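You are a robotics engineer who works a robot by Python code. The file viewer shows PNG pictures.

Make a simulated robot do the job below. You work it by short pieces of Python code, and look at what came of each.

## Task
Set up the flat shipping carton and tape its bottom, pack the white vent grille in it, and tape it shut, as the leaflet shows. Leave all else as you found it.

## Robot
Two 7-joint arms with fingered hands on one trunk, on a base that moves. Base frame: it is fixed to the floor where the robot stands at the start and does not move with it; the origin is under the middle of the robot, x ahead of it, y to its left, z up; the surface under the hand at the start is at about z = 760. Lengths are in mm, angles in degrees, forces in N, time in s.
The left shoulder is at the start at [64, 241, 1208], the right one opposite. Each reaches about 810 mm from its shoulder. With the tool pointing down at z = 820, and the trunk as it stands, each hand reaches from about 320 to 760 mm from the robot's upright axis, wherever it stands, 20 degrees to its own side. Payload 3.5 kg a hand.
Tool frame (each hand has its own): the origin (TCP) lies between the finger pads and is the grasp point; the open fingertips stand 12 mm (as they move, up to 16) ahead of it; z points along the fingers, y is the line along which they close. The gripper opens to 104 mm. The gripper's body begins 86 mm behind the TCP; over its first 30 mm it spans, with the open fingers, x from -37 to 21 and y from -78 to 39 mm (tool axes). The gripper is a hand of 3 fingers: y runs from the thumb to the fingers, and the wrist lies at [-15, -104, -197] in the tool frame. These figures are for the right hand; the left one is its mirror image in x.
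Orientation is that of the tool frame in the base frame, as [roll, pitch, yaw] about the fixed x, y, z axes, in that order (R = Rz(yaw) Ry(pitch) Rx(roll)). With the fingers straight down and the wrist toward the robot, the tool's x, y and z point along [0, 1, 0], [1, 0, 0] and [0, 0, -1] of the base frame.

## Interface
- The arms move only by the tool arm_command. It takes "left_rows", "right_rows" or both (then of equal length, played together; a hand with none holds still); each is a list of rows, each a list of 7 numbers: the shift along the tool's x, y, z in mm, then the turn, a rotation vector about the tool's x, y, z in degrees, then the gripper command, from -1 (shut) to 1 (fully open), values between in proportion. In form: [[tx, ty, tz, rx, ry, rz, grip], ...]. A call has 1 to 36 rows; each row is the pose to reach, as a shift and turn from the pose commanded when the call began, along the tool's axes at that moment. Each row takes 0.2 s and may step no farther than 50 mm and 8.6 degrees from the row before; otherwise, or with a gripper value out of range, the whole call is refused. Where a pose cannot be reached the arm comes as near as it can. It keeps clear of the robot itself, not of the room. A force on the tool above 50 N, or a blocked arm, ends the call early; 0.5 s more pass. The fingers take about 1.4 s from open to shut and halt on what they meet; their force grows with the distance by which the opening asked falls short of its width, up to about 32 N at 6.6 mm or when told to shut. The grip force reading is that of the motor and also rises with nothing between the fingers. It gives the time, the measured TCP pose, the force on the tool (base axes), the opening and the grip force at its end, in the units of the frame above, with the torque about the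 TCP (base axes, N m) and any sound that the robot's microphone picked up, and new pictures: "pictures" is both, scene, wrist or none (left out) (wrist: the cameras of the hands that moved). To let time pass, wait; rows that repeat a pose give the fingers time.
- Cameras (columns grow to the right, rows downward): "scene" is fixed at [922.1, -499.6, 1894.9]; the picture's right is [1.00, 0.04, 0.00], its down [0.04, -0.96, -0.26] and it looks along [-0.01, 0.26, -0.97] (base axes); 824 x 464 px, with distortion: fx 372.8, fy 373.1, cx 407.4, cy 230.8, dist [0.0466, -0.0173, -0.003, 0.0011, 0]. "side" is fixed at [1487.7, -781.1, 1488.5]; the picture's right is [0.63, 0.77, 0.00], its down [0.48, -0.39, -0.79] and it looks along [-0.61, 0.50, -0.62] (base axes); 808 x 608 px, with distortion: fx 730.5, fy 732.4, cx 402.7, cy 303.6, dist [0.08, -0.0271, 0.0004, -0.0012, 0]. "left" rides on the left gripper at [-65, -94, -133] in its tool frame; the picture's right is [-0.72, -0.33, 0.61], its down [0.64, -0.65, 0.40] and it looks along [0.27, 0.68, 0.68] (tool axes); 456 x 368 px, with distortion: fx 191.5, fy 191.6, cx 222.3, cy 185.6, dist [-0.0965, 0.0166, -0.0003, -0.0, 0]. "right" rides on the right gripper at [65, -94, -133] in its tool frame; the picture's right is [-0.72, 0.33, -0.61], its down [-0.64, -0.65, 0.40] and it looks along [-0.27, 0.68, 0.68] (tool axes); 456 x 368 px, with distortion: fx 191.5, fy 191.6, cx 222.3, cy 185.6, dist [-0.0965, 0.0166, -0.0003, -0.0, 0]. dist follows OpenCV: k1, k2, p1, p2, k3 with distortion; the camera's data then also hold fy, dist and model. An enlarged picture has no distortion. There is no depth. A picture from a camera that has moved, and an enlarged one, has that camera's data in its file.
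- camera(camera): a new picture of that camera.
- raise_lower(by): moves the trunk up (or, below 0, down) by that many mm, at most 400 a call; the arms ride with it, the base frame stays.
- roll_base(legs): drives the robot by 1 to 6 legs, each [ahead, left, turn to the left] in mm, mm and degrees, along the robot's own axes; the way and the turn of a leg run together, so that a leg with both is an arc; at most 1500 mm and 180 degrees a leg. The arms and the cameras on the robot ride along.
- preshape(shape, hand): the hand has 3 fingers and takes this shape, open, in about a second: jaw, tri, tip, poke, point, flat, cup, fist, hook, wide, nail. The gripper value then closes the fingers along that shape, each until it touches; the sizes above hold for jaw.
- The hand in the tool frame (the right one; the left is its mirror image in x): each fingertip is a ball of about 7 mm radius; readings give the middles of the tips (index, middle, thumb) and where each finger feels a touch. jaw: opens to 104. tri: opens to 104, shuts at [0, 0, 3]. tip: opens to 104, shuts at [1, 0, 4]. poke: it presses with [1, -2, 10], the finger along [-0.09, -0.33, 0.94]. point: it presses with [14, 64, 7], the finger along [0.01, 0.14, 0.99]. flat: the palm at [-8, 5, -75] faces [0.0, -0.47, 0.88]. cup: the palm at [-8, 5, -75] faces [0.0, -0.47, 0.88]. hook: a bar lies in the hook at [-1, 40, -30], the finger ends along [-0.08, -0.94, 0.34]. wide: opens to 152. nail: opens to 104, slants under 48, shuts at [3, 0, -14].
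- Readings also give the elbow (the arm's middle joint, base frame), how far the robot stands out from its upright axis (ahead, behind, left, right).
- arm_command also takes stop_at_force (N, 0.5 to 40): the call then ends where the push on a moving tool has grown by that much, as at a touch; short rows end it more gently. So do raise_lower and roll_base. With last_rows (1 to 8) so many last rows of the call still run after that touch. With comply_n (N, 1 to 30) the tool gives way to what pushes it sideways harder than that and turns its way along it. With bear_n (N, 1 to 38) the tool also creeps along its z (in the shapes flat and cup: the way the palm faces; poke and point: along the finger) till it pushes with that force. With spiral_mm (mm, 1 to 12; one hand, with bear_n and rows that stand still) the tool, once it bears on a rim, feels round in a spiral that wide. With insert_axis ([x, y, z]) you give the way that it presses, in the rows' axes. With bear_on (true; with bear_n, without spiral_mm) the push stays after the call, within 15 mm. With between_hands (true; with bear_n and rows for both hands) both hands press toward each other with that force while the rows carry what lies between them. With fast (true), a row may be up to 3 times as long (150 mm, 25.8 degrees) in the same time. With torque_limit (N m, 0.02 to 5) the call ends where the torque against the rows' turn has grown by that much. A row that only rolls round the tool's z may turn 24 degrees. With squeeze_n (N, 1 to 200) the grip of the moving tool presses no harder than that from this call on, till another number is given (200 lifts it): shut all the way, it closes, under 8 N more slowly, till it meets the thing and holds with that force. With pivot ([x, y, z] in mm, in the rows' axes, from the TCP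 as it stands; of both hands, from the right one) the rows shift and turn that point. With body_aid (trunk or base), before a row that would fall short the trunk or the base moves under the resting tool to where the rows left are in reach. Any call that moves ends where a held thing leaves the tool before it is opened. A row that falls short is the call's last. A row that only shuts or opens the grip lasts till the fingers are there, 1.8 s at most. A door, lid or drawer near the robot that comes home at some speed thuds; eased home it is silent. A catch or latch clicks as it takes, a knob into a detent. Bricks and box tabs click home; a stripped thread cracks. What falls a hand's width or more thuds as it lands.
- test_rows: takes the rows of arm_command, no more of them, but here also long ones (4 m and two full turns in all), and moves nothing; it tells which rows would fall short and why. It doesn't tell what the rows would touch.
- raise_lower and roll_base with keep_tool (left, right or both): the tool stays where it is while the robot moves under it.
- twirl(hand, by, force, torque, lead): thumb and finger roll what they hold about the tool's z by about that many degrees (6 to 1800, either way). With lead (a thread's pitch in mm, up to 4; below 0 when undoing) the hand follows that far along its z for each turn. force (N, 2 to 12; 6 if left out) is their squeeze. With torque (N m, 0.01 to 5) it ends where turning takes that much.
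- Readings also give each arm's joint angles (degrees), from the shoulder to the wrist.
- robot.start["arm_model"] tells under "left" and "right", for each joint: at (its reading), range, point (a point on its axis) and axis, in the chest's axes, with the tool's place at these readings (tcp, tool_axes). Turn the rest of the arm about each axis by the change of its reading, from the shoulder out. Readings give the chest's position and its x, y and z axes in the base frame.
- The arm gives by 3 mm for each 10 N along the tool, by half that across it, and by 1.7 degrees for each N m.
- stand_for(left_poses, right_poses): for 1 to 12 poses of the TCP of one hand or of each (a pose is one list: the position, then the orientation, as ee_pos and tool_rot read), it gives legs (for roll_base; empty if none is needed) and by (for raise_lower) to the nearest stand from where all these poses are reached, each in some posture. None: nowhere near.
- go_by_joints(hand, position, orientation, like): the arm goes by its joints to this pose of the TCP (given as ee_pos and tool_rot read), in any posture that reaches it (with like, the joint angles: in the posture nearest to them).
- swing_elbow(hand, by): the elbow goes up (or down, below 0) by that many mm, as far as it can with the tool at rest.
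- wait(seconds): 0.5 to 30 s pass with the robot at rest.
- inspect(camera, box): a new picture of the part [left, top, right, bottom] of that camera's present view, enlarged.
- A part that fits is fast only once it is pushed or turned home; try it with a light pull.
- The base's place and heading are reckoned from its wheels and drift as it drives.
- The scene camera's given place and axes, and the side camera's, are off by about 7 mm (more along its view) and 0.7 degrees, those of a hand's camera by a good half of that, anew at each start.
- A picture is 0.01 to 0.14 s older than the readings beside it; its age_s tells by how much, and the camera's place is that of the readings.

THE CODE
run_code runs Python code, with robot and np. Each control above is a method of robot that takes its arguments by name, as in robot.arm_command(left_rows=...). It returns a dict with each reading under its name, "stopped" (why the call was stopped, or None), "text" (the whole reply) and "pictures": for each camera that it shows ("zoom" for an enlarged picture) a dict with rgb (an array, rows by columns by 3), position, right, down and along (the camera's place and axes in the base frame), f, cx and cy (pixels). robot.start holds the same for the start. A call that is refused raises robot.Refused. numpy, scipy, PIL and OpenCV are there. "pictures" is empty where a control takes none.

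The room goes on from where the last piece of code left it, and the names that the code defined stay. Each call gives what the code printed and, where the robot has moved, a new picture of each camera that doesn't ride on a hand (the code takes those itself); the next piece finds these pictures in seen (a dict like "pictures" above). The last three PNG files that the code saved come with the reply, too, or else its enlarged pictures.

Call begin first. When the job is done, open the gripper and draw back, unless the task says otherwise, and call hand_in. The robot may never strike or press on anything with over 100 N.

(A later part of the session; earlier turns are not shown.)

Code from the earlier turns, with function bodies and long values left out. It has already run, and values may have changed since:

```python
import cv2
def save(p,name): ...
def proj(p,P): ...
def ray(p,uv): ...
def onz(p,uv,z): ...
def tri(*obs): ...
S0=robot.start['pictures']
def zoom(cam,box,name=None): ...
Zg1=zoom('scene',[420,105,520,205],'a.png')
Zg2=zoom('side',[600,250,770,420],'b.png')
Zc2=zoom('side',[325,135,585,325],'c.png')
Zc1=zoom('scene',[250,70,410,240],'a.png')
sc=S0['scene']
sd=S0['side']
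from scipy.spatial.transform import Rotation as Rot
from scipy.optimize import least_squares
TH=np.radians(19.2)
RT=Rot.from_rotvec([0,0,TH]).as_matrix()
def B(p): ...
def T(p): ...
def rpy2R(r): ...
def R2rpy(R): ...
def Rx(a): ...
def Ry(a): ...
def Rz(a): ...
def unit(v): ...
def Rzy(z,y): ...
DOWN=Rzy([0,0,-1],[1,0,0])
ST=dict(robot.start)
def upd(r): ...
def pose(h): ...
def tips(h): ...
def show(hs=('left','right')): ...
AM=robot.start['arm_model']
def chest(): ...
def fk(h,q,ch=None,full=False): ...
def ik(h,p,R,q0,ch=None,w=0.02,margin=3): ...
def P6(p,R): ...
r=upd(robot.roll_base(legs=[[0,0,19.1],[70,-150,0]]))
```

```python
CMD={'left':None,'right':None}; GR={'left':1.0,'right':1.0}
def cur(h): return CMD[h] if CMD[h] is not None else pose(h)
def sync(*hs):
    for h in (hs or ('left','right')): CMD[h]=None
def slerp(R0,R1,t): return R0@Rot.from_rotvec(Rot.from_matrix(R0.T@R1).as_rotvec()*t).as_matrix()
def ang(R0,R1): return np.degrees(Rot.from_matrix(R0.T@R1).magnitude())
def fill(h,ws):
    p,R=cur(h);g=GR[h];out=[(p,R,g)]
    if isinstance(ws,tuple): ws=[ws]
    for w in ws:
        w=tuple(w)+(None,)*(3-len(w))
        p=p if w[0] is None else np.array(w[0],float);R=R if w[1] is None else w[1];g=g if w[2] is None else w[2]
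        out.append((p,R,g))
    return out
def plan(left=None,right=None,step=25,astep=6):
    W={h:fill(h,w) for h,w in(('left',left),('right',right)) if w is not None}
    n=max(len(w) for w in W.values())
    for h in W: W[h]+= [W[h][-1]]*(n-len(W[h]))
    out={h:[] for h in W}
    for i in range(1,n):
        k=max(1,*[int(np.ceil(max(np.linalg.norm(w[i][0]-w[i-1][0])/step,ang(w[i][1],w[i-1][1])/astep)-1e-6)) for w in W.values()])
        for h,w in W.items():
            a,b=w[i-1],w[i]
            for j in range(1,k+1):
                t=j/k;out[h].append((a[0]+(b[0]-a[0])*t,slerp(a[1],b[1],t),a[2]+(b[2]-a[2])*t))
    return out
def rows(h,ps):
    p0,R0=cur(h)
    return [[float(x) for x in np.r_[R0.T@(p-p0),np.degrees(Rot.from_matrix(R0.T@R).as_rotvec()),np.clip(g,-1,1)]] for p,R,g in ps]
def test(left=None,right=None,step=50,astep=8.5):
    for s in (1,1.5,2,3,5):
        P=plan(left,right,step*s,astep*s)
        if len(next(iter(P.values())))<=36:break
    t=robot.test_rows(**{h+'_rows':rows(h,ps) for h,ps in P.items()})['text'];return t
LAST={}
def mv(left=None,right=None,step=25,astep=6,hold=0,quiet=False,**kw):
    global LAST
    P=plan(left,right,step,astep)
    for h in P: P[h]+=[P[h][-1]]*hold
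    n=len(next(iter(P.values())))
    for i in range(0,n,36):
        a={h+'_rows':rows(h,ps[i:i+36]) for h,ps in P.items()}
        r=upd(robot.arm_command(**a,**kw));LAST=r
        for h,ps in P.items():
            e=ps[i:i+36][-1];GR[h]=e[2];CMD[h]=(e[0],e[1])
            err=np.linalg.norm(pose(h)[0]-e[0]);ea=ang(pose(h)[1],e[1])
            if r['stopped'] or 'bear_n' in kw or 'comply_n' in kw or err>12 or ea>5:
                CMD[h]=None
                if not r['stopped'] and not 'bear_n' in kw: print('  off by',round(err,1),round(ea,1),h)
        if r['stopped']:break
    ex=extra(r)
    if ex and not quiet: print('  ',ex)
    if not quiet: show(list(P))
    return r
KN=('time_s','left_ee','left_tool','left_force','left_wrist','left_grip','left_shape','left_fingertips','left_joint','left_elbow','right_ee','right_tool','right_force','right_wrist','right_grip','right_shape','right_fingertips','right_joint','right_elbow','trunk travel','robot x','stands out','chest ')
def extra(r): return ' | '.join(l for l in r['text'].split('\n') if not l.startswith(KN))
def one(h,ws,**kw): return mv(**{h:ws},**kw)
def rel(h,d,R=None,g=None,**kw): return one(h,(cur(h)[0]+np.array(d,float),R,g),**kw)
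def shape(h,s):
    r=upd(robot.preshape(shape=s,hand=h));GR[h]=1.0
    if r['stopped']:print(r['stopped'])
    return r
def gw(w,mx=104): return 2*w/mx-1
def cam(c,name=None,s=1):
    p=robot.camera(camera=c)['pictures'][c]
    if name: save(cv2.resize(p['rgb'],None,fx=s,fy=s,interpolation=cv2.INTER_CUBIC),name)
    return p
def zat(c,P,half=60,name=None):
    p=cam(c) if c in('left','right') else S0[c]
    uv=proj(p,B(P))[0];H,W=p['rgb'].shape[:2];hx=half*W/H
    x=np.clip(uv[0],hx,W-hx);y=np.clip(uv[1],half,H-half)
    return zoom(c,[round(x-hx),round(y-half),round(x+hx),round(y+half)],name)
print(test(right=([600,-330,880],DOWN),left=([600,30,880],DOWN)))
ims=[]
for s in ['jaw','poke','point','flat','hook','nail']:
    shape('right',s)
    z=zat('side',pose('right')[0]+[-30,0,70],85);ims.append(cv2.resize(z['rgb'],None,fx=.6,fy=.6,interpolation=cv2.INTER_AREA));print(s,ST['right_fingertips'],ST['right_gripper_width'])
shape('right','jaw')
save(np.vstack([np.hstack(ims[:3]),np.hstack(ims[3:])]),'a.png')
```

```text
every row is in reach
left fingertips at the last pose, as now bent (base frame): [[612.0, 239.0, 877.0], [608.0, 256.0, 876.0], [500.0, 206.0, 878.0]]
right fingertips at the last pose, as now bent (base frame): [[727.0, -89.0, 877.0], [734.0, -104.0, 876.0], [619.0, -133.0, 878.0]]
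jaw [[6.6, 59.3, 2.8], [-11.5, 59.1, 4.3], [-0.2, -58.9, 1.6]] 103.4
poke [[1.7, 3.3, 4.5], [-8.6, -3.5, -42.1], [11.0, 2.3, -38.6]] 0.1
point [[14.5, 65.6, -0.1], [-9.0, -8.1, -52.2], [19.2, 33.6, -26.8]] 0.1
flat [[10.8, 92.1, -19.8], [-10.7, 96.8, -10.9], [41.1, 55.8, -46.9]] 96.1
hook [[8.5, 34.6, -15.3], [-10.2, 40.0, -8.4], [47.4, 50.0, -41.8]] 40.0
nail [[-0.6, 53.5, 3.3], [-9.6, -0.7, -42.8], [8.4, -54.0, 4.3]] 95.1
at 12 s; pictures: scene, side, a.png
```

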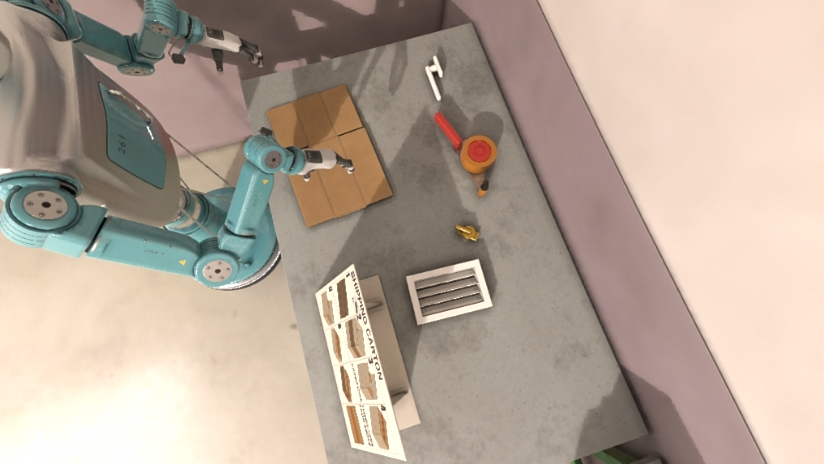

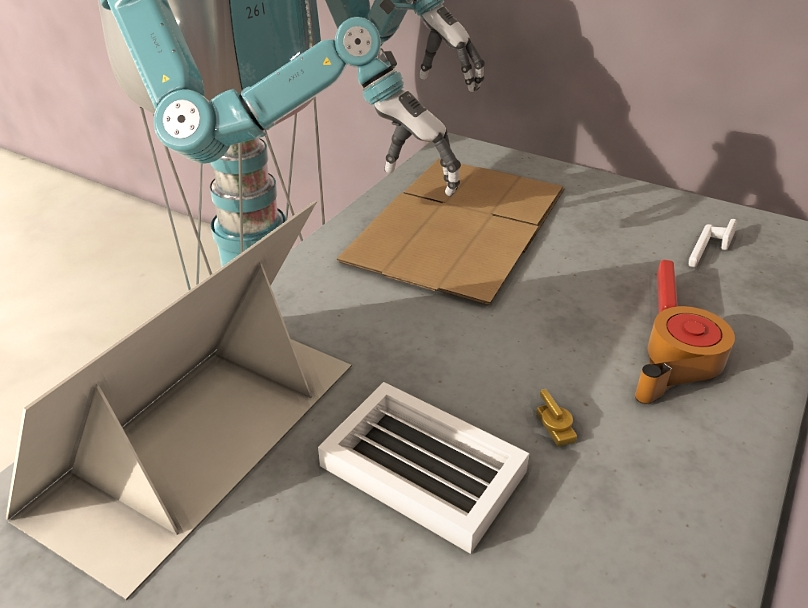

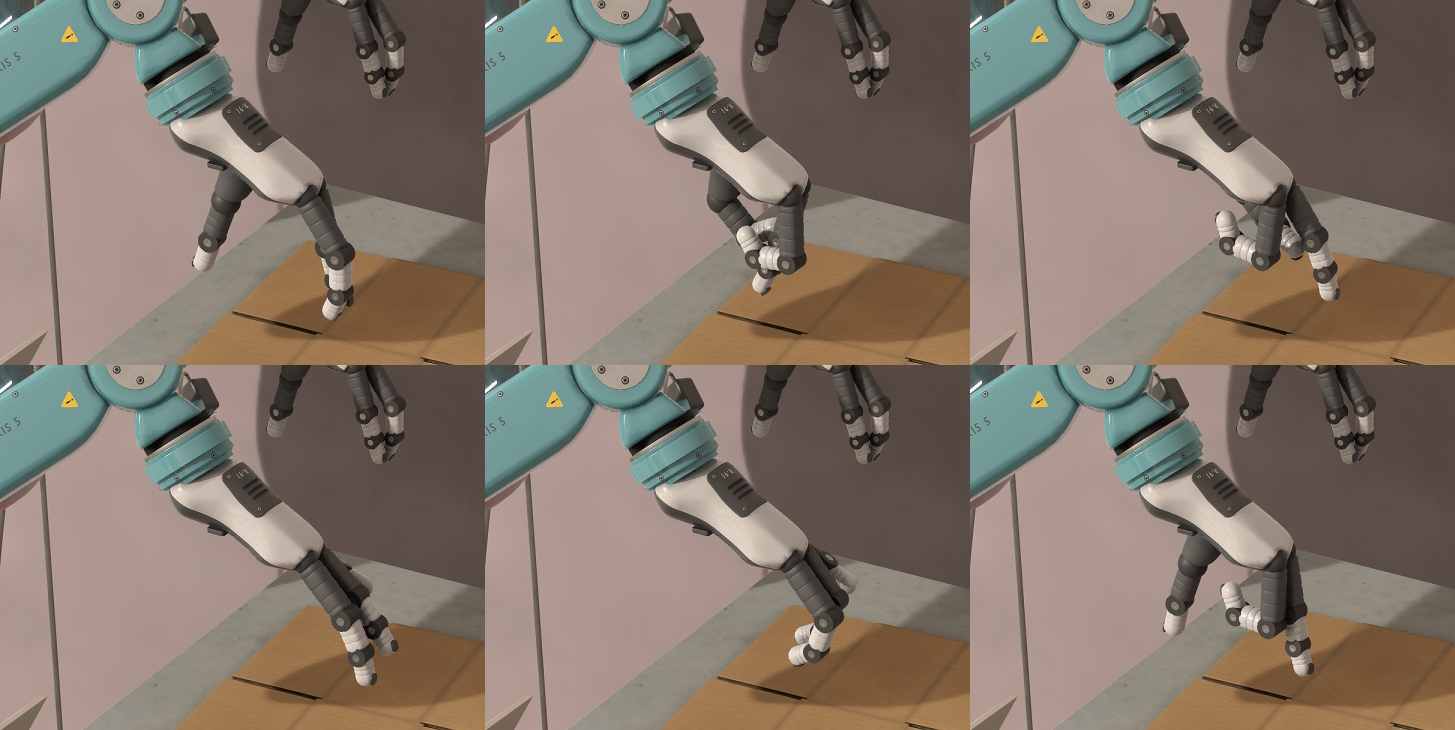

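```python
from PIL import ImageDraw
shape('right','point');shape('left','point')
Rf=Ry(-35)@DOWN
CAL=[]
def tipoff(h): return np.array(ST[h+'_fingertips'][0])
def crop(c,P,half=14,out=220):
    p=S0[c];uv=proj(p,B(P))[0]
    z=zat(c,P,45)
    q=proj(z,B(P))[0];k=z['f']/p['f']
    hh=half*k*(2 if c=='side' else 1)*0.8
    M=np.array([[out/(2*hh),0,out/2-q[0]*out/(2*hh)],[0,out/(2*hh),out/2-q[1]*out/(2*hh)]])
    im=cv2.warpAffine(z['rgb'],M,(out,out),flags=cv2.INTER_CUBIC)
    rad=7*z['f']/((B(P)-z['position'])@z['along'])*M[0,0]
    return dict(z=z,M=M,im=im,rad=rad,P=np.array(P),c=c)
for pr,pl in [([620,-330,830],[620,40,830]),([800,-330,850],[800,0,850]),([740,-300,1020],[740,-30,1020])]:
    w={h:(np.array(p)-Rf@tipoff(h),Rf) for h,p in(('right',pr),('left',pl))}
    print(test(**w).split('\n')[0])
    mv(**w,hold=2)
    for h in('right','left'):
        for c in('scene','side'): CAL.append(crop(c,tips(h)[0]))
def mont(L,ncol=4):
    ims=[]
    for i,d in enumerate(L):
        im=d['im'].copy();o=im.shape[0]
        cv2.circle(im,(o//2,o//2),int(round(d['rad'])),(0,255,0),1);cv2.putText(im,str(i),(3,15),0,.5,(255,255,0),1)
        ims.append(im)
    while len(ims)%ncol: ims.append(ims[0]*0)
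    return np.vstack([np.hstack(ims[i:i+ncol]) for i in range(0,len(ims),ncol)])
save(mont(CAL),'a.png')
```

```text
every row is in reach
   left_mean force: [0.3, 0.23, -0.14] | right_mean force: [-0.46, -0.16, -0.01] | left joints allow a turn about the tool's z of: [110.0, -10.0] | right joints allow a turn about the tool's z of: [60.0, -110.0]
left p [565.6  53.4 792.1] z [0.58, 0.0, -0.82] y [0.82, 0.0, 0.58] F [-0.3 -0.1 -0.5] M [0.01, -0.01, 0.0] w 95.8 gf 0.1 q [-6, 8, -12, 107, -28, -24, 35] elb [92.0, 131.0, 912.0]
right p [ 566.8 -341.7  791.5] z [0.58, -0.0, -0.82] y [0.82, -0.0, 0.58] F [ 0.4 -0.1 -0.8] M [-0.01, 0.0, 0.02] w 96.2 gf 0.1 q [6, 30, -37, 106, -44, -41, 75] elb [150.0, -527.0, 938.0]
every row is in reach
   left_mean force: [0.72, 0.01, 0.05] | right_mean force: [0.54, 0.3, -0.07] | left joints allow a turn about the tool's z of: [110.0, -10.0] | right joints allow a turn about the tool's z of: [110.0, -110.0]
left p [748.6  12.  816.5] z [0.58, 0.0, -0.82] y [0.82, 0.0, 0.58] F [ 0.2 -0.6 -0.2] M [0.02, -0.03, 0.01] w 95.8 gf 0.1 q [30, -1, -12, 68, -28, -22, 34] elb [273.0, 83.0, 940.0]
right p [ 747.3 -343.2  813.7] z [0.58, -0.0, -0.82] y [0.82, -0.0, 0.58] F [-0.3 -0.2  0. ] M [-0.01, 0.01, 0.0] w 96.2 gf 0.1 q [37, 20, -40, 70, -30, -29, 69] elb [295.0, -473.0, 968.0]
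every row is in reach
   left_mean force: [-0.42, -0.01, 0.4] | right_mean force: [0.14, 0.15, 0.02] | left joints allow a turn about the tool's z of: [240.0, -50.0] | right joints allow a turn about the tool's z of: [140.0, -250.0]
left p [689.4 -15.9 982. ] z [0.58, 0.0, -0.82] y [0.82, 0.0, 0.58] F [0.1 0.5 0.7] M [-0.0, -0.01, 0.0] w 95.8 gf 0.0 q [34, 13, -30, 108, -15, -63, 37] elb [291.0, 145.0, 954.0]
right p [ 686.4 -313.4  982.9] z [0.58, -0.0, -0.82] y [0.82, -0.0, 0.58] F [ 0.3 -0.3  0.3] M [-0.03, -0.01, -0.01] w 96.2 gf 0.1 q [41, 30, -42, 110, -8, -64, 53] elb [303.0, -521.0, 998.0]
at 24 s; pictures: scene, side, a.png
```

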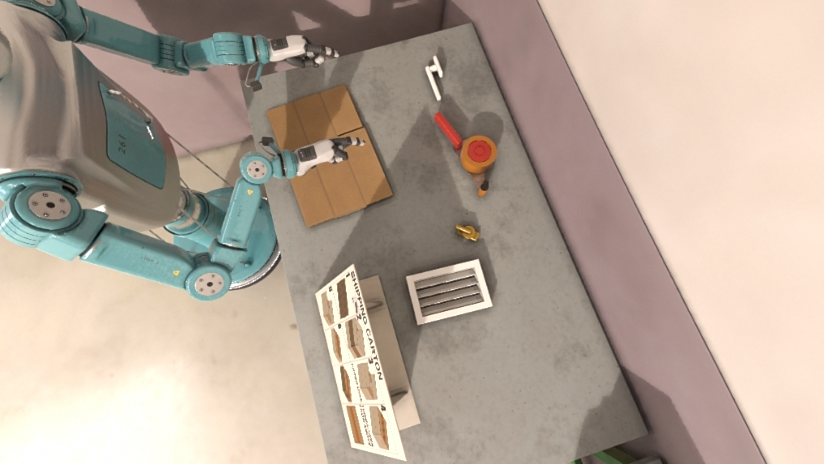

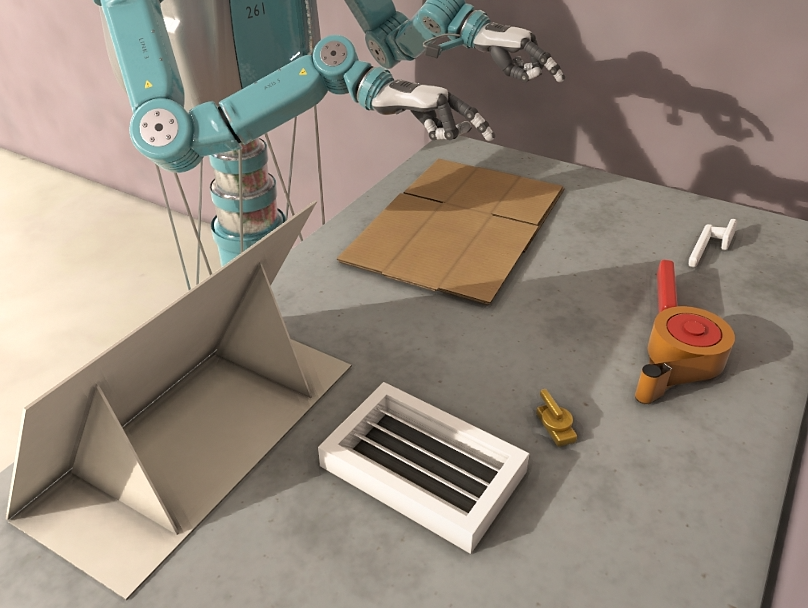

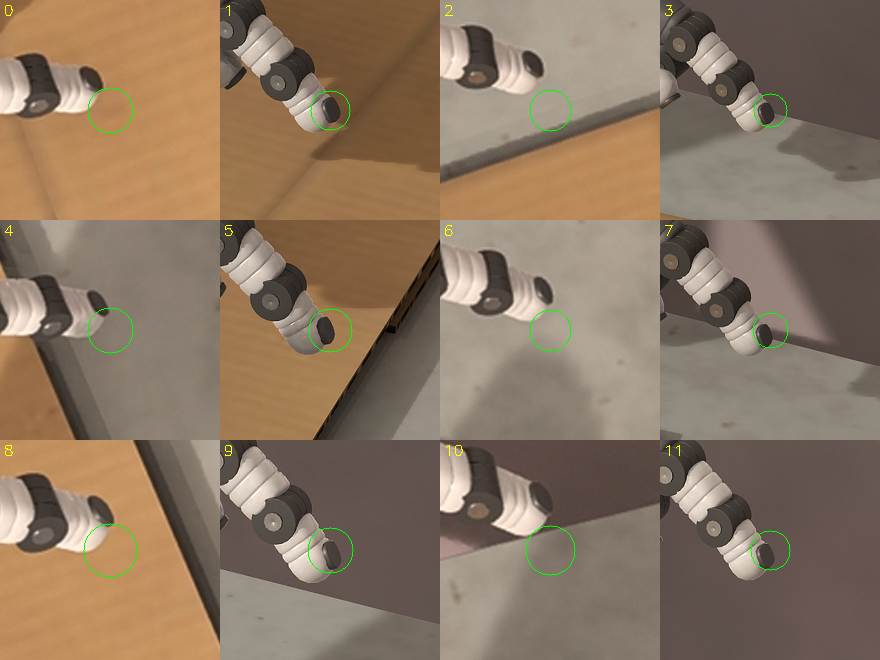

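```python
obs=[(79,90),(94,112),(80,73),(93,114),(84,93),(88,113),(90,79),(91,117),(85,85),(92,119),(86,71),(89,120)]
CO=[]
for d,o in zip(CAL,obs):
    M=d['M'];uv=(np.array(o)-M[:,2])/M[0,0];CO.append((d['c'],d['z'],uv,d['P']))
TIE=[((Zc1,a),(Zc2,b)) for a,b in [((241,110),(353,82)),((453,39),(739,168)),((582,336),(515,529)),((351,424),(36,393))]]
TIE+=[((Zg1,(479,377)),(Zg2,(288,431))),((Zg1,(456,208)),(Zg2,(440,277)))]
TIE+=[((sc,a),(sd,b)) for a,b in [((354,264),(315,201)),((406,460),(24,409)),((379,276),(351,364)),((420,424),(127,599)),((406,276),(385,382)),((478,259),(529,454)),((493,305),(472,534)),((418,325),(319,447))]]
COR={'scene':np.zeros(6),'side':np.zeros(6)}
DRIFT=[np.eye(3),np.zeros(3)]
def which(p):
    for c in('scene','side'):
        if np.linalg.norm(np.array(p['position'])-S0[c]['position'])<1: return c
def C(p,cor=None):
    "camera dict in the table frame, corrected"
    if p.get('tf'): return p
    q=dict(p);c=which(p);R=RT.T;pos=T(p['position'])
    if c:
        x=(cor or COR)[c];R=DRIFT[0]@Rot.from_rotvec(np.radians(x[:3])).as_matrix()@R;pos=DRIFT[0]@(pos+x[3:])+DRIFT[1]
    q['position']=pos
    for k in('right','down','along'): q[k]=R@np.array(p[k])
    q['tf']=True
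    return q
def res(x):
    cor={'scene':x[:6],'side':x[6:]};r=[]
    for c,z,uv,P in CO:
        o,v=ray(C(z,cor),uv);d=P-o;r+=list((d-v*(d@v))/1.0)
    for i,(a,b) in enumerate(TIE):
        o1,v1=ray(C(a[0],cor),a[1]);o2,v2=ray(C(b[0],cor),b[1]);n=unit(np.cross(v1,v2));r.append((o1-o2)@n/(1.0 if i<6 else 2.5))
    r+=list(x/np.array([.7,.7,.9,9,9,10]*2))
    return np.array(r)
s=least_squares(res,np.zeros(12));COR={'scene':s.x[:6],'side':s.x[6:]};print(np.round(s.x,2));print(s.fun)
def TR(*obs): return tri(*[(C(p),uv) for p,uv in obs])
def OZ(p,uv,z): return onz(C(p),uv,z)
for a,b in TIE: print(*TR(a,b))
for a in [(241,81),(471,23),(647,433),(327,463)]: print(OZ(sc,a,760))
def zat(c,P,half=60,name=None):
    p=cam(c) if c in('left','right') else S0[c]
    uv=proj(C(p),P)[0];H,W=p['rgb'].shape[:2];hx=half*W/H
    x=np.clip(uv[0],hx,W-hx);y=np.clip(uv[1],half,H-half)
    return zoom(c,[round(x-hx),round(y-half),round(x+hx),round(y+half)],name)
shape('right','jaw');shape('left','jaw')
R15=Ry(-15)@DOWN
print(test(right=[([620,-440,850],R15),([620,-440,765],R15)],left=[([600,130,850],R15),([600,130,765],R15)]))
```

```text
[ -0.3  -0.5   0.4   1.4   2.4 -12.3  -0.   -0.2  -0.1   3.6  -4.1   8. ]
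[-0.7  0.2  0.2  0.2 -0.1 -0.3  0.4 -0.4 -0.4 -0.1 -0.1 -0.1  0.4 -0.1  0.   0.7  0.1 -0.2 -0.1 -0.1 -0.1 -0.8 -0.   0.4 -0.4  0.2  0.1 -0.2 -0.1
 -0.   0.4  0.1  0.1  0.3  0.2  0.3 -0.4  0.1 -1.3  2.   0.2  0.1  0.4  0.1 -0.6 -1.6 -0.4 -0.   1.2 -1.  -0.4 -0.7  0.4  0.2  0.3 -1.2 -0.  -0.3
 -0.1  0.4 -0.5  0.8]
[471.2  42.5 764.7] [0.2, 0.2]
[746.9  65.9 766.2] [0.0, 0.0]
[ 792.5 -364.7  772.2] [0.7, 0.7]
[ 512.6 -393.6  773.7] [1.0, 1.0]
[1063.6 -437.5  816.2] [0.1, 0.1]
[1089.5 -318.1  817.6] [0.1, 0.1]
[ 639.3 -596.9 1026.9] [0.5, 0.5]
[  640.1 -1014.5  1026.9] [0.2, 0.2]
[ 682.1 -599.8  770.4] [0.8, 0.8]
[  681.5 -1016.1   764.9] [2.0, 2.0]
[ 758.1 -626.3  794.8] [0.5, 0.5]
[ 976.5 -639.1  794.6] [0.1, 0.1]
[ 970.3 -778.3  799.2] [1.5, 1.5]
[ 751.2 -768.4  798.6] [1.2, 1.2]
[410.3 179.8 760. ]
[1244.5  186.1  760. ]
[ 1257.8 -1210.7   760. ]
[  417.7 -1035.6   760. ]
every row is in reach
left fingertips at the last pose, as now bent (base frame): [[579.0, 334.0, 777.0], [574.0, 350.0, 776.0], [468.0, 301.0, 748.0]]
right fingertips at the last pose, as now bent (base frame): [[781.0, -186.0, 777.0], [787.0, -202.0, 776.0], [676.0, -229.0, 749.0]]
at 27 s; pictures: scene, side
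```

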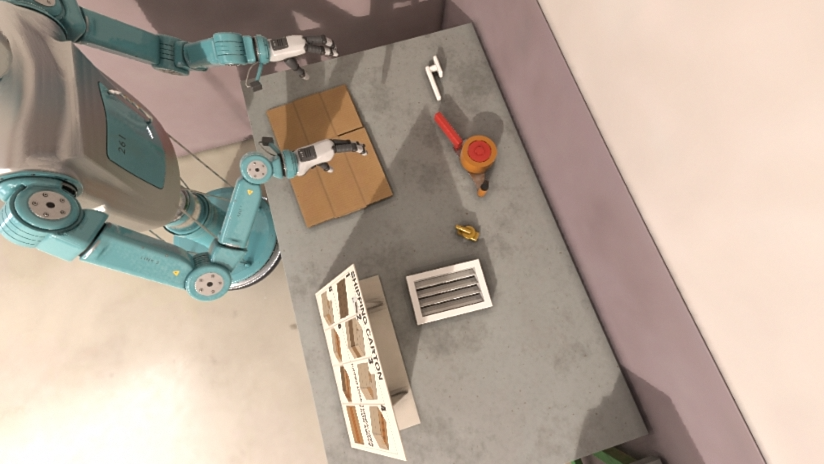

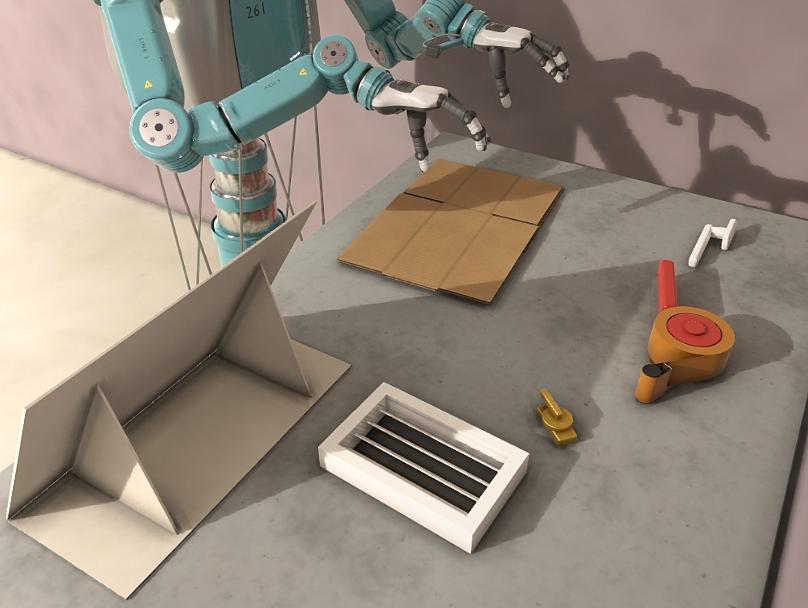

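```python
shape('right','tip');shape('left','tip')
Rc=Rz(5.4);eu=Rc[:,0];ev=Rc[:,1]
A0=np.array([609,57,760.]);C0=np.array([652.7,-382,760.])
RL=Rc@Rx(-25)@DOWN;RR=Rc@Rx(25)@DOWN
w=dict(left=(A0+25*ev+[0,0,70],RL,gw(52)),right=(C0-25*ev+[0,0,70],RR,gw(52)))
print(test(**w).split('\n')[0])
mv(**w,hold=3)
print(ST['left_fingertips'],ST['right_fingertips']);print(tips('left'),tips('right'))
a=cam('left');b=cam('right');save(cv2.resize(np.hstack([a['rgb'],b['rgb']]),None,fx=1.6,fy=1.6),'a.png')
```

```text
every row is in reach
   left_mean force: [-0.37, 0.08, -0.22] | right_mean force: [-0.18, -0.25, 0.12] | left joints allow a turn about the tool's z of: [110.0, -90.0] | right joints allow a turn about the tool's z of: [120.0, -50.0]
left p [604.8  84.3 828.1] z [0.04, -0.42, -0.9] y [1.0, 0.1, -0.0] F [-0.3 -0.2  0.8] M [-0.02, -0.0, 0.02] w 50.2 gf 0.1 q [21, 30, -14, 99, 38, -60, 30] elb [222.0, 237.0, 956.0]
right p [ 654.9 -406.5  830.5] z [-0.04, 0.42, -0.91] y [1.0, 0.1, 0.0] F [-0.3  0.2  0.7] M [0.01, -0.01, -0.01] w 50.6 gf 0.0 q [44, 44, -43, 77, 70, -45, 16] elb [292.0, -583.0, 1036.0]
[[0.2, 32.3, 4.7], [9.2, -4.1, -47.5], [-0.3, -34.4, 3.3]] [[-0.8, 33.1, 3.8], [-9.1, -3.5, -46.6], [-0.4, -34.7, 3.1]]
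[[637.1  85.6 823.8]
 [597.9 112.3 867.2]
 [570.7  79.3 825.2]] [[ 687.7 -402.4  826.8]
 [ 654.  -434.5  869. ]
 [ 620.2 -408.9  827.5]]
at 35 s; pictures: scene, side, a.png
```

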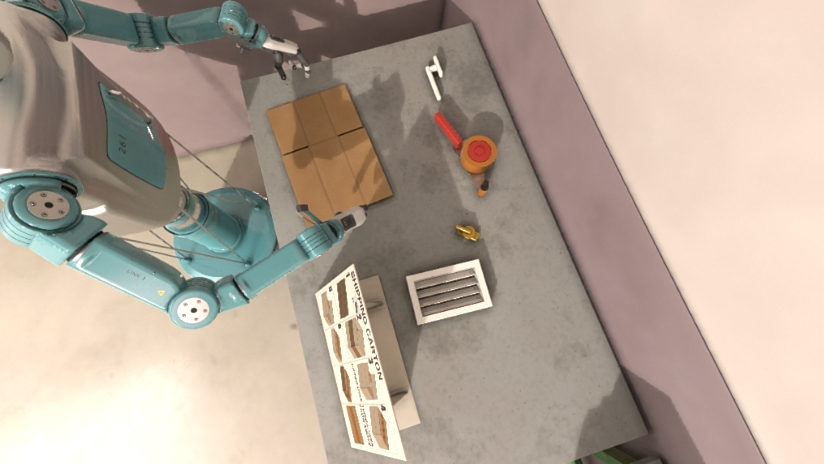

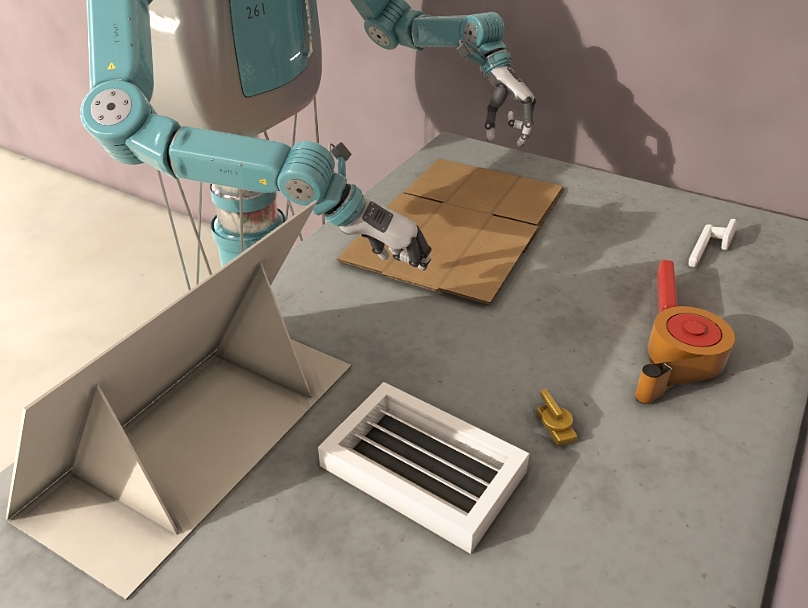

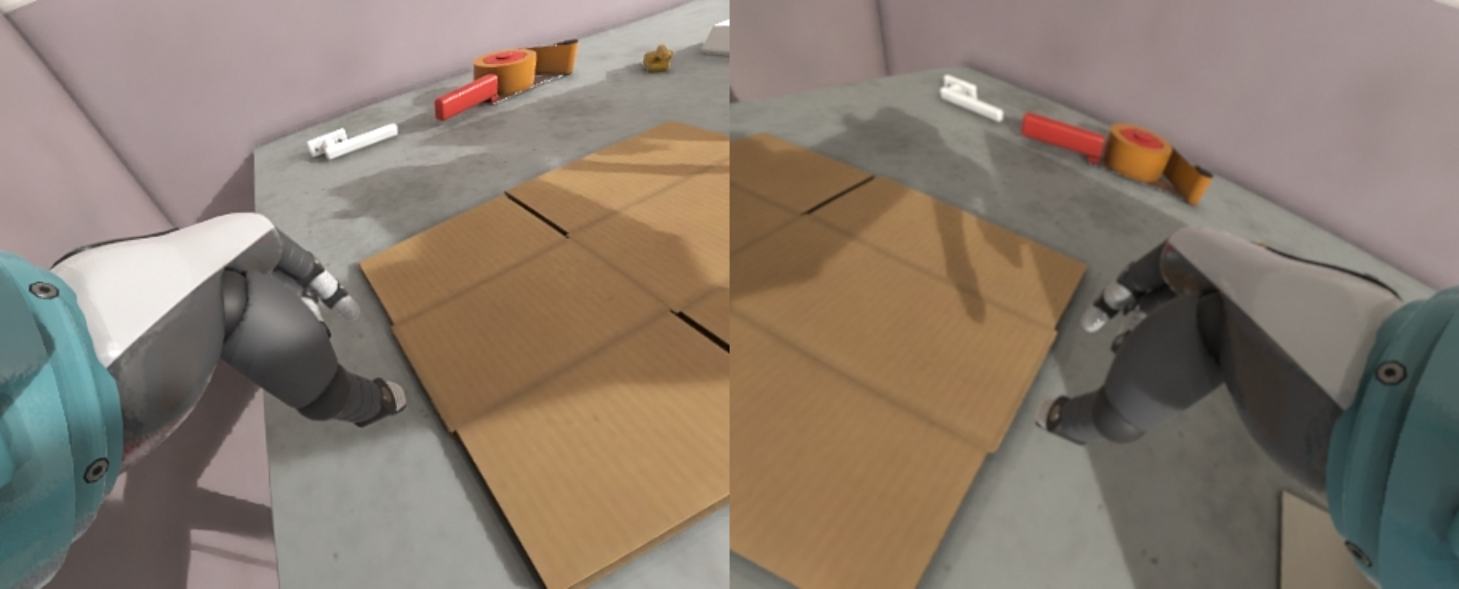

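```python
def Fo(h): return T(ST.get(h+'_force'))
def cur(h):
    if CMD[h] is not None and (LOADED[h] or np.linalg.norm(Fo(h))>2.5): return CMD[h]
    return pose(h)
LOADED={'left':False,'right':False}
KN=KN+('left joints allow','right joints allow')
mv(left=(A0+22*ev+[0,0,25],RL),right=(C0-22*ev+[0,0,25],RR),quiet=True)
for h in('left','right'):
    rel(h,[0,0,-22],step=2,stop_at_force=3)
    print(tips(h))
```

```text
left_touch: [-, -, [5.0, -36.7, 11.0]] | stopped in row 9 (left hand): the force on the tool changed by as much as was asked; the commanded pose now lies on the row's line, as far along as the tool got
left p [608.1  76.4 772.9] z [0.04, -0.42, -0.91] y [1.0, 0.09, 0.0] F [-0.2 -0.5 -0.1] M [0.0, 0.04, 0.0] w 51.3 gf 0.0 q [20, 26, -17, 90, 36, -52, 26] elb [221.0, 222.0, 946.0]
  STOPPED: stopped in row 9 (left hand): the force on the tool changed by as much as was asked; the commanded pose now lies on the row's line, as far along as the tool got
[[640.5  77.6 768.6]
 [601.3 104.  812.2]
 [574.1  71.4 770. ]]
   left_touch: [-, -, [6.0, -35.9, 10.9]] | right_touch: [-, -, [-6.3, -37.1, 11.2]] | stopped in row 9 (right hand): the force on the tool changed by as much as was asked; the commanded pose now lies on the row's line, as far along as the tool got
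right p [ 656.  -404.7  771.9] z [-0.04, 0.42, -0.91] y [1.0, 0.09, -0.01] F [-0.2 -0.   0.8] M [0.01, 0.03, -0.03] w 50.8 gf 0.1 q [42, 38, -44, 66, 72, -39, 7] elb [292.0, -558.0, 1017.0]
  STOPPED: stopped in row 9 (right hand): the force on the tool changed by as much as was asked; the commanded pose now lies on the row's line, as far along as the tool got
[[ 688.9 -401.   767.9]
 [ 655.2 -432.8  810.4]
 [ 621.3 -406.9  769.1]]
at 40 s; pictures: scene, side
```

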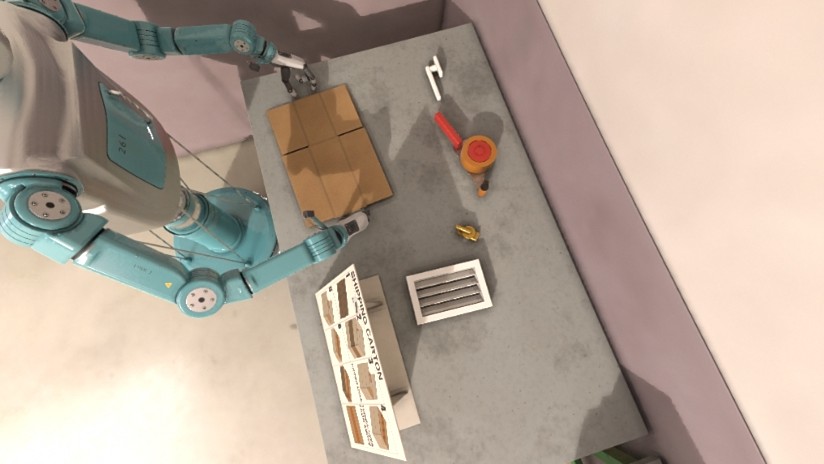

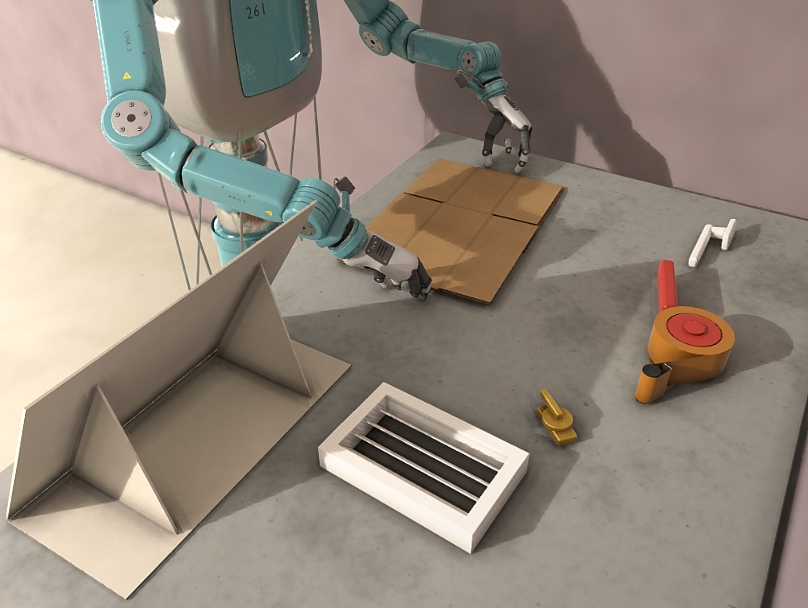

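```python
rel('left',-6*ev+[0,0,0.7],step=3,quiet=True)
rel('right',[0,0,1.2],quiet=True)
rel('right',26*ev,step=2,stop_at_force=6)
show('left');print(tips('left'),tips('right'))
zat('side',[650,-380,780],70,'a.png');zat('side',[610,55,780],50,'b.png')
```

```text
left_touch: [[-2.9, 34.9, 9.9], -, [-3.3, -36.3, 11.1]] | right_touch: [[4.8, 33.1, 6.0], -, [4.5, -34.7, 6.1]]
right p [ 653.4 -378.9  772.7] z [-0.04, 0.42, -0.91] y [1.0, 0.09, -0.0] F [ 0.5 -3.8 -0.3] M [-0.01, 0.03, 0.05] w 51.7 gf 0.0 q [42, 37, -44, 70, 66, -39, 14] elb [293.0, -551.0, 1012.0]
left p [608.7  71.9 773.5] z [0.04, -0.41, -0.91] y [1.0, 0.1, 0.0] F [-0.8  2.3 -1. ] M [0.0, 0.01, 0.01] w 51.8 gf 0.1 q [20, 26, -17, 90, 35, -52, 27] elb [221.0, 220.0, 944.0]
[[641.   73.2 769.2]
 [601.8  99.5 812.8]
 [574.9  68.4 770. ]] [[ 686.3 -375.   768.8]
 [ 652.6 -406.9  811.2]
 [ 619.7 -382.   770. ]]
at 45 s; pictures: scene, side, a.png, b.png
```

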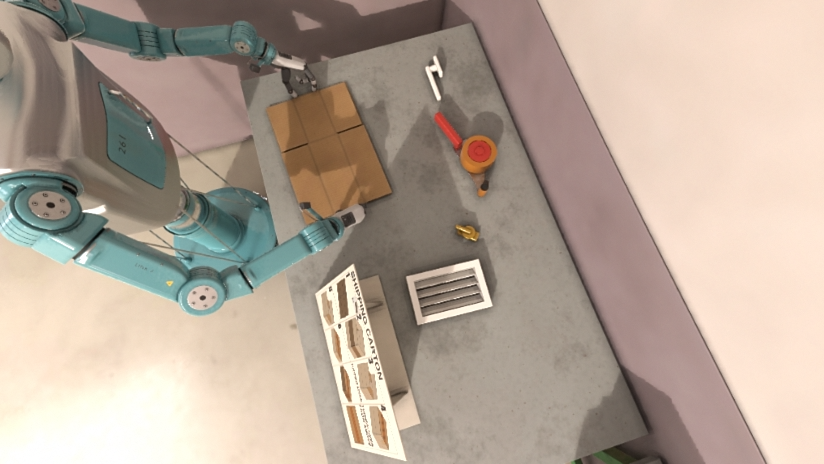

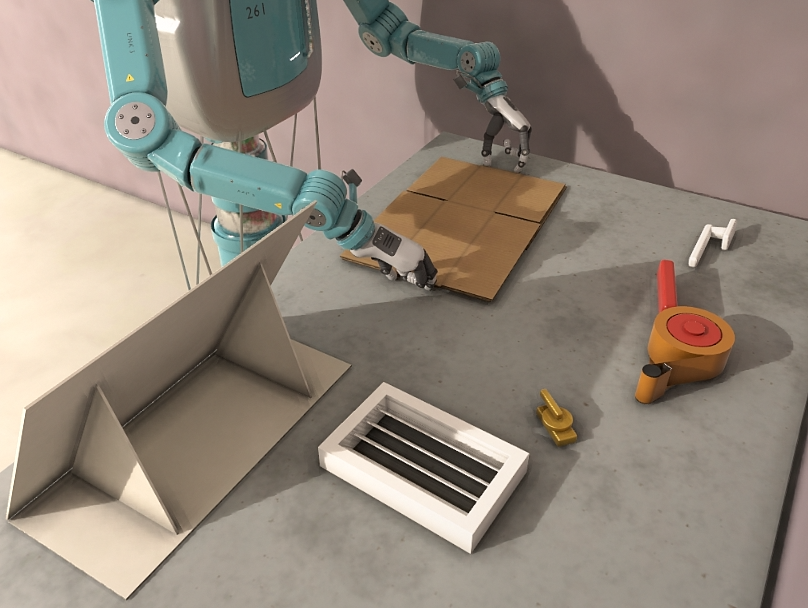

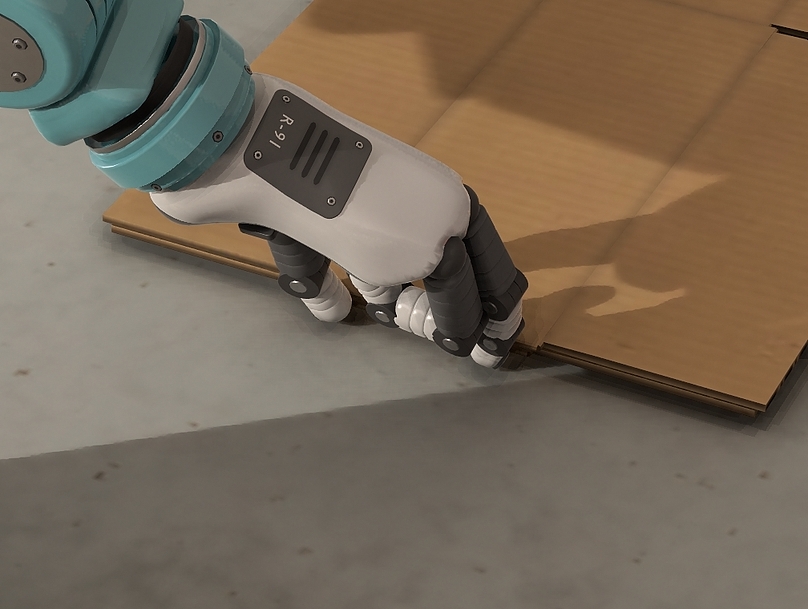

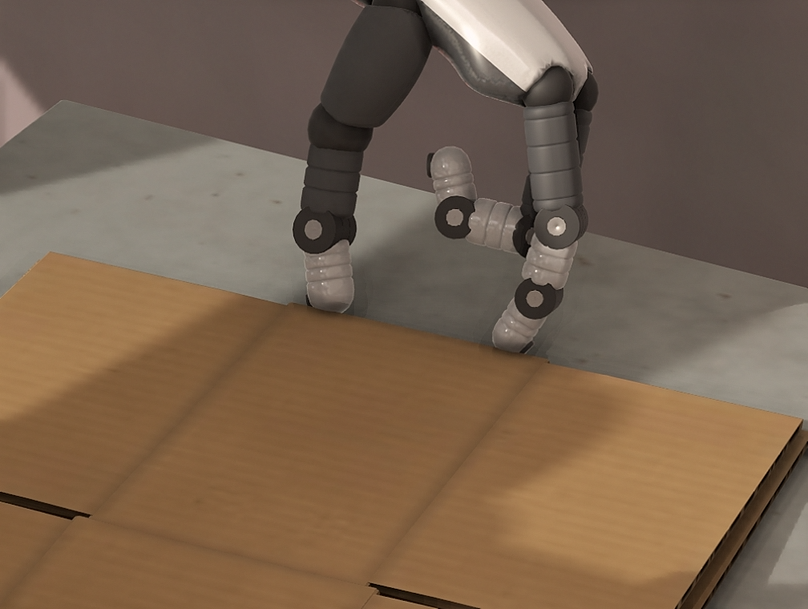

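```python
for n,a,b in [('slot near',(283,229),(244,188)),('slot far',(504,153),(661,290)),('B near',(355,206),(372,218)),('B far',(433,177),(520,256))]: print(n,*TR((Zc1,a),(Zc2,b)))
LOADED['right']=True;LOADED['left']=True
rel('right',4*ev+[0,0,2],step=1,hold=3,stop_at_force=20)
rel('right',3*ev+[0,0,12],step=2,hold=3,stop_at_force=20)
show('left')
zat('side',[630,-170,800],130,'a.png')
```

```text
slot near [ 489.2 -133.7  771.1] [0.3, 0.3]
slot far [ 766.7 -112.2  774.1] [0.1, 0.1]
B near [ 578.9 -129.6  774.1] [1.3, 1.3]
B far [ 676.5 -117.8  771.8] [0.3, 0.3]
   left_mean force: [-2.2, 5.21, -0.54] | left_touch: [[-2.9, 35.6, 11.2], -, [-2.7, -37.6, 11.8]] | right_mean force: [2.45, -5.17, -0.21] | right_touch: [[4.9, 33.0, 7.7], -, [4.1, -36.3, 7.2]]
right p [ 653.4 -377.3  774.7] z [-0.04, 0.42, -0.91] y [1.0, 0.09, -0.01] F [ 1.  -6.3 -0.5] M [0.0, 0.03, 0.08] w 52.5 gf 0.1 q [42, 37, -45, 71, 66, -40, 15] elb [295.0, -554.0, 1011.0]
   left_mean force: [-3.42, 7.53, -0.7] | left_touch: [[-3.5, 35.9, 9.9], -, [-3.1, -38.0, 11.5]] | right_mean force: [3.27, -8.04, -0.05] | right_touch: [[4.5, 33.0, 6.6], -, [4.1, -37.5, 8.3]]
right p [ 651.6 -375.9  786.6] z [-0.04, 0.41, -0.91] y [1.0, 0.09, -0.01] F [-0.1 -8.4 -0.7] M [-0.04, -0.02, 0.18] w 52.7 gf 0.0 q [42, 38, -44, 74, 64, -41, 17] elb [296.0, -559.0, 1013.0]
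left p [607.7  74.8 773.3] z [0.04, -0.41, -0.91] y [1.0, 0.09, 0.0] F [-1.3  8.7 -0.8] M [0.08, 0.01, -0.09] w 52.3 gf 0.0 q [20, 26, -17, 90, 36, -52, 27] elb [221.0, 218.0, 944.0]
at 49 s; pictures: scene, side, a.png
```

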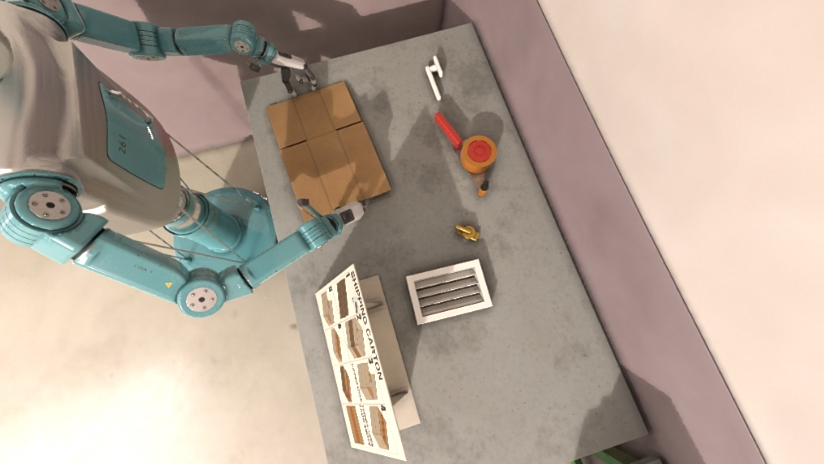

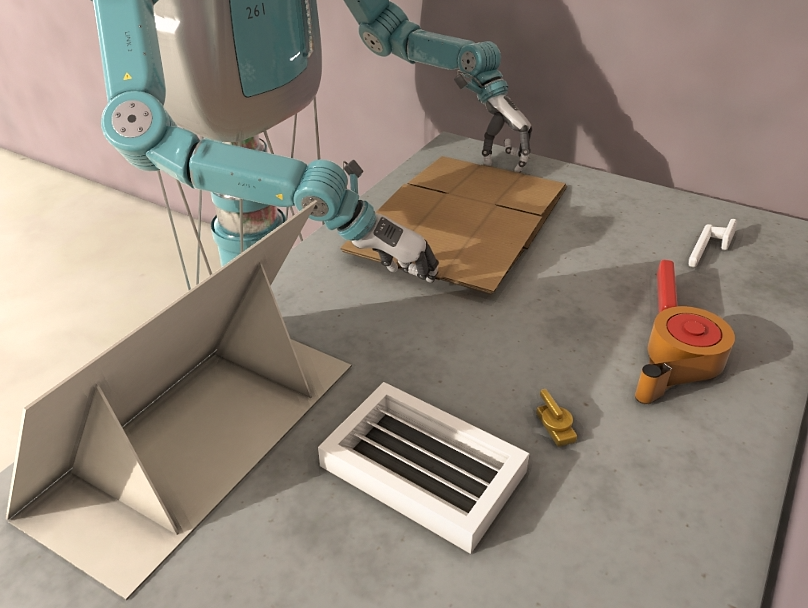

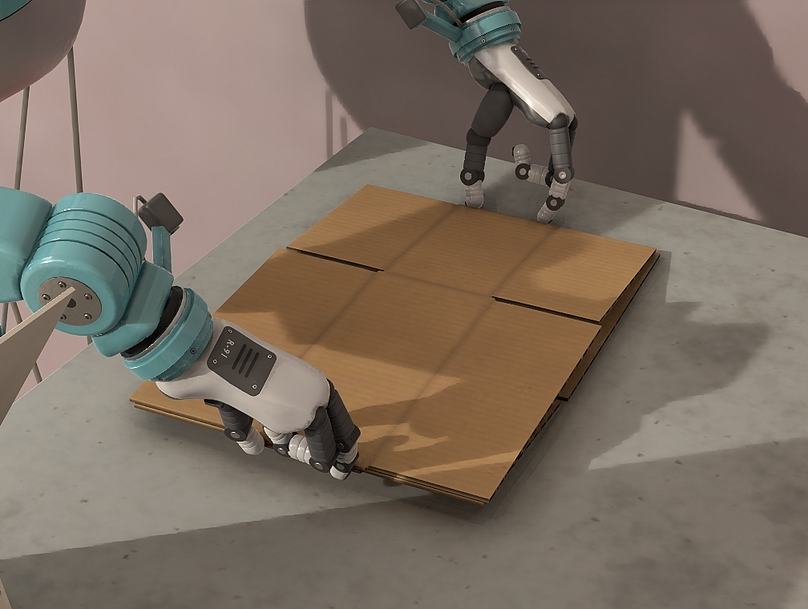

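```python
KN=KN+('left_mean','right_mean')
def Fm(h): return T(ST[h+'_mean force'])
aa=180.;th0=6.7
PR0=cur('right')[0].copy();PL0,RL0=cur('left')
def arc(th,extra=0): 
    return PR0+aa*(np.cos(np.radians(th0))-np.cos(np.radians(th)))*ev+np.array([0,0,aa*(np.sin(np.radians(th))-np.sin(np.radians(th0)))+extra])
def lpose(t):
    R=Rc@Rx(-t)@DOWN;o=np.array([0,0,4.]);return (PL0+RL0@o-R@o,R)
mv(right=[(arc(t),RR) for t in(10,14,18,22,26,30)],step=6,hold=3,stop_at_force=20)
print(Fm('right'),Fm('left'))
print(test(left=lpose(48)).split('\n')[0])
mv(left=lpose(48),astep=3,hold=3,stop_at_force=10)
print(Fm('right'),Fm('left'))
zat('side',[630,-170,800],130,'a.png')
```

```text
left_touch: [[-2.6, 34.7, 9.6], -, [-4.0, -37.3, 9.2]] | right_touch: [[4.2, 32.9, 7.8], -, [3.9, -36.7, 8.0]]
right p [ 651.6 -353.5  857.5] z [-0.04, 0.42, -0.91] y [1.0, 0.1, 0.0] F [-0.7 -9.2  3.8] M [-0.01, -0.04, 0.2] w 51.7 gf 0.1 q [45, 41, -43, 86, 59, -50, 29] elb [302.0, -570.0, 1033.0]
[ 0.5 -8.9  3.3] [-1.2  9.2 -1.2]
every row is in reach
   left_touch: [[-1.6, 34.7, 11.2], -, [-4.6, -38.2, 10.4]] | right_touch: [[4.2, 32.9, 7.6], -, [3.6, -36.3, 7.3]]
left p [608.3  76.6 771.7] z [0.07, -0.74, -0.67] y [1.0, 0.09, 0.01] F [-0.7  7.8 -1.2] M [0.04, -0.15, -0.09] w 52.0 gf 0.1 q [19, 27, -11, 76, 75, -43, 1] elb [217.0, 224.0, 945.0]
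[ 0.8 -8.7  3.5] [-1.   8.9 -0.8]
at 56 s; pictures: scene, side, a.png
```

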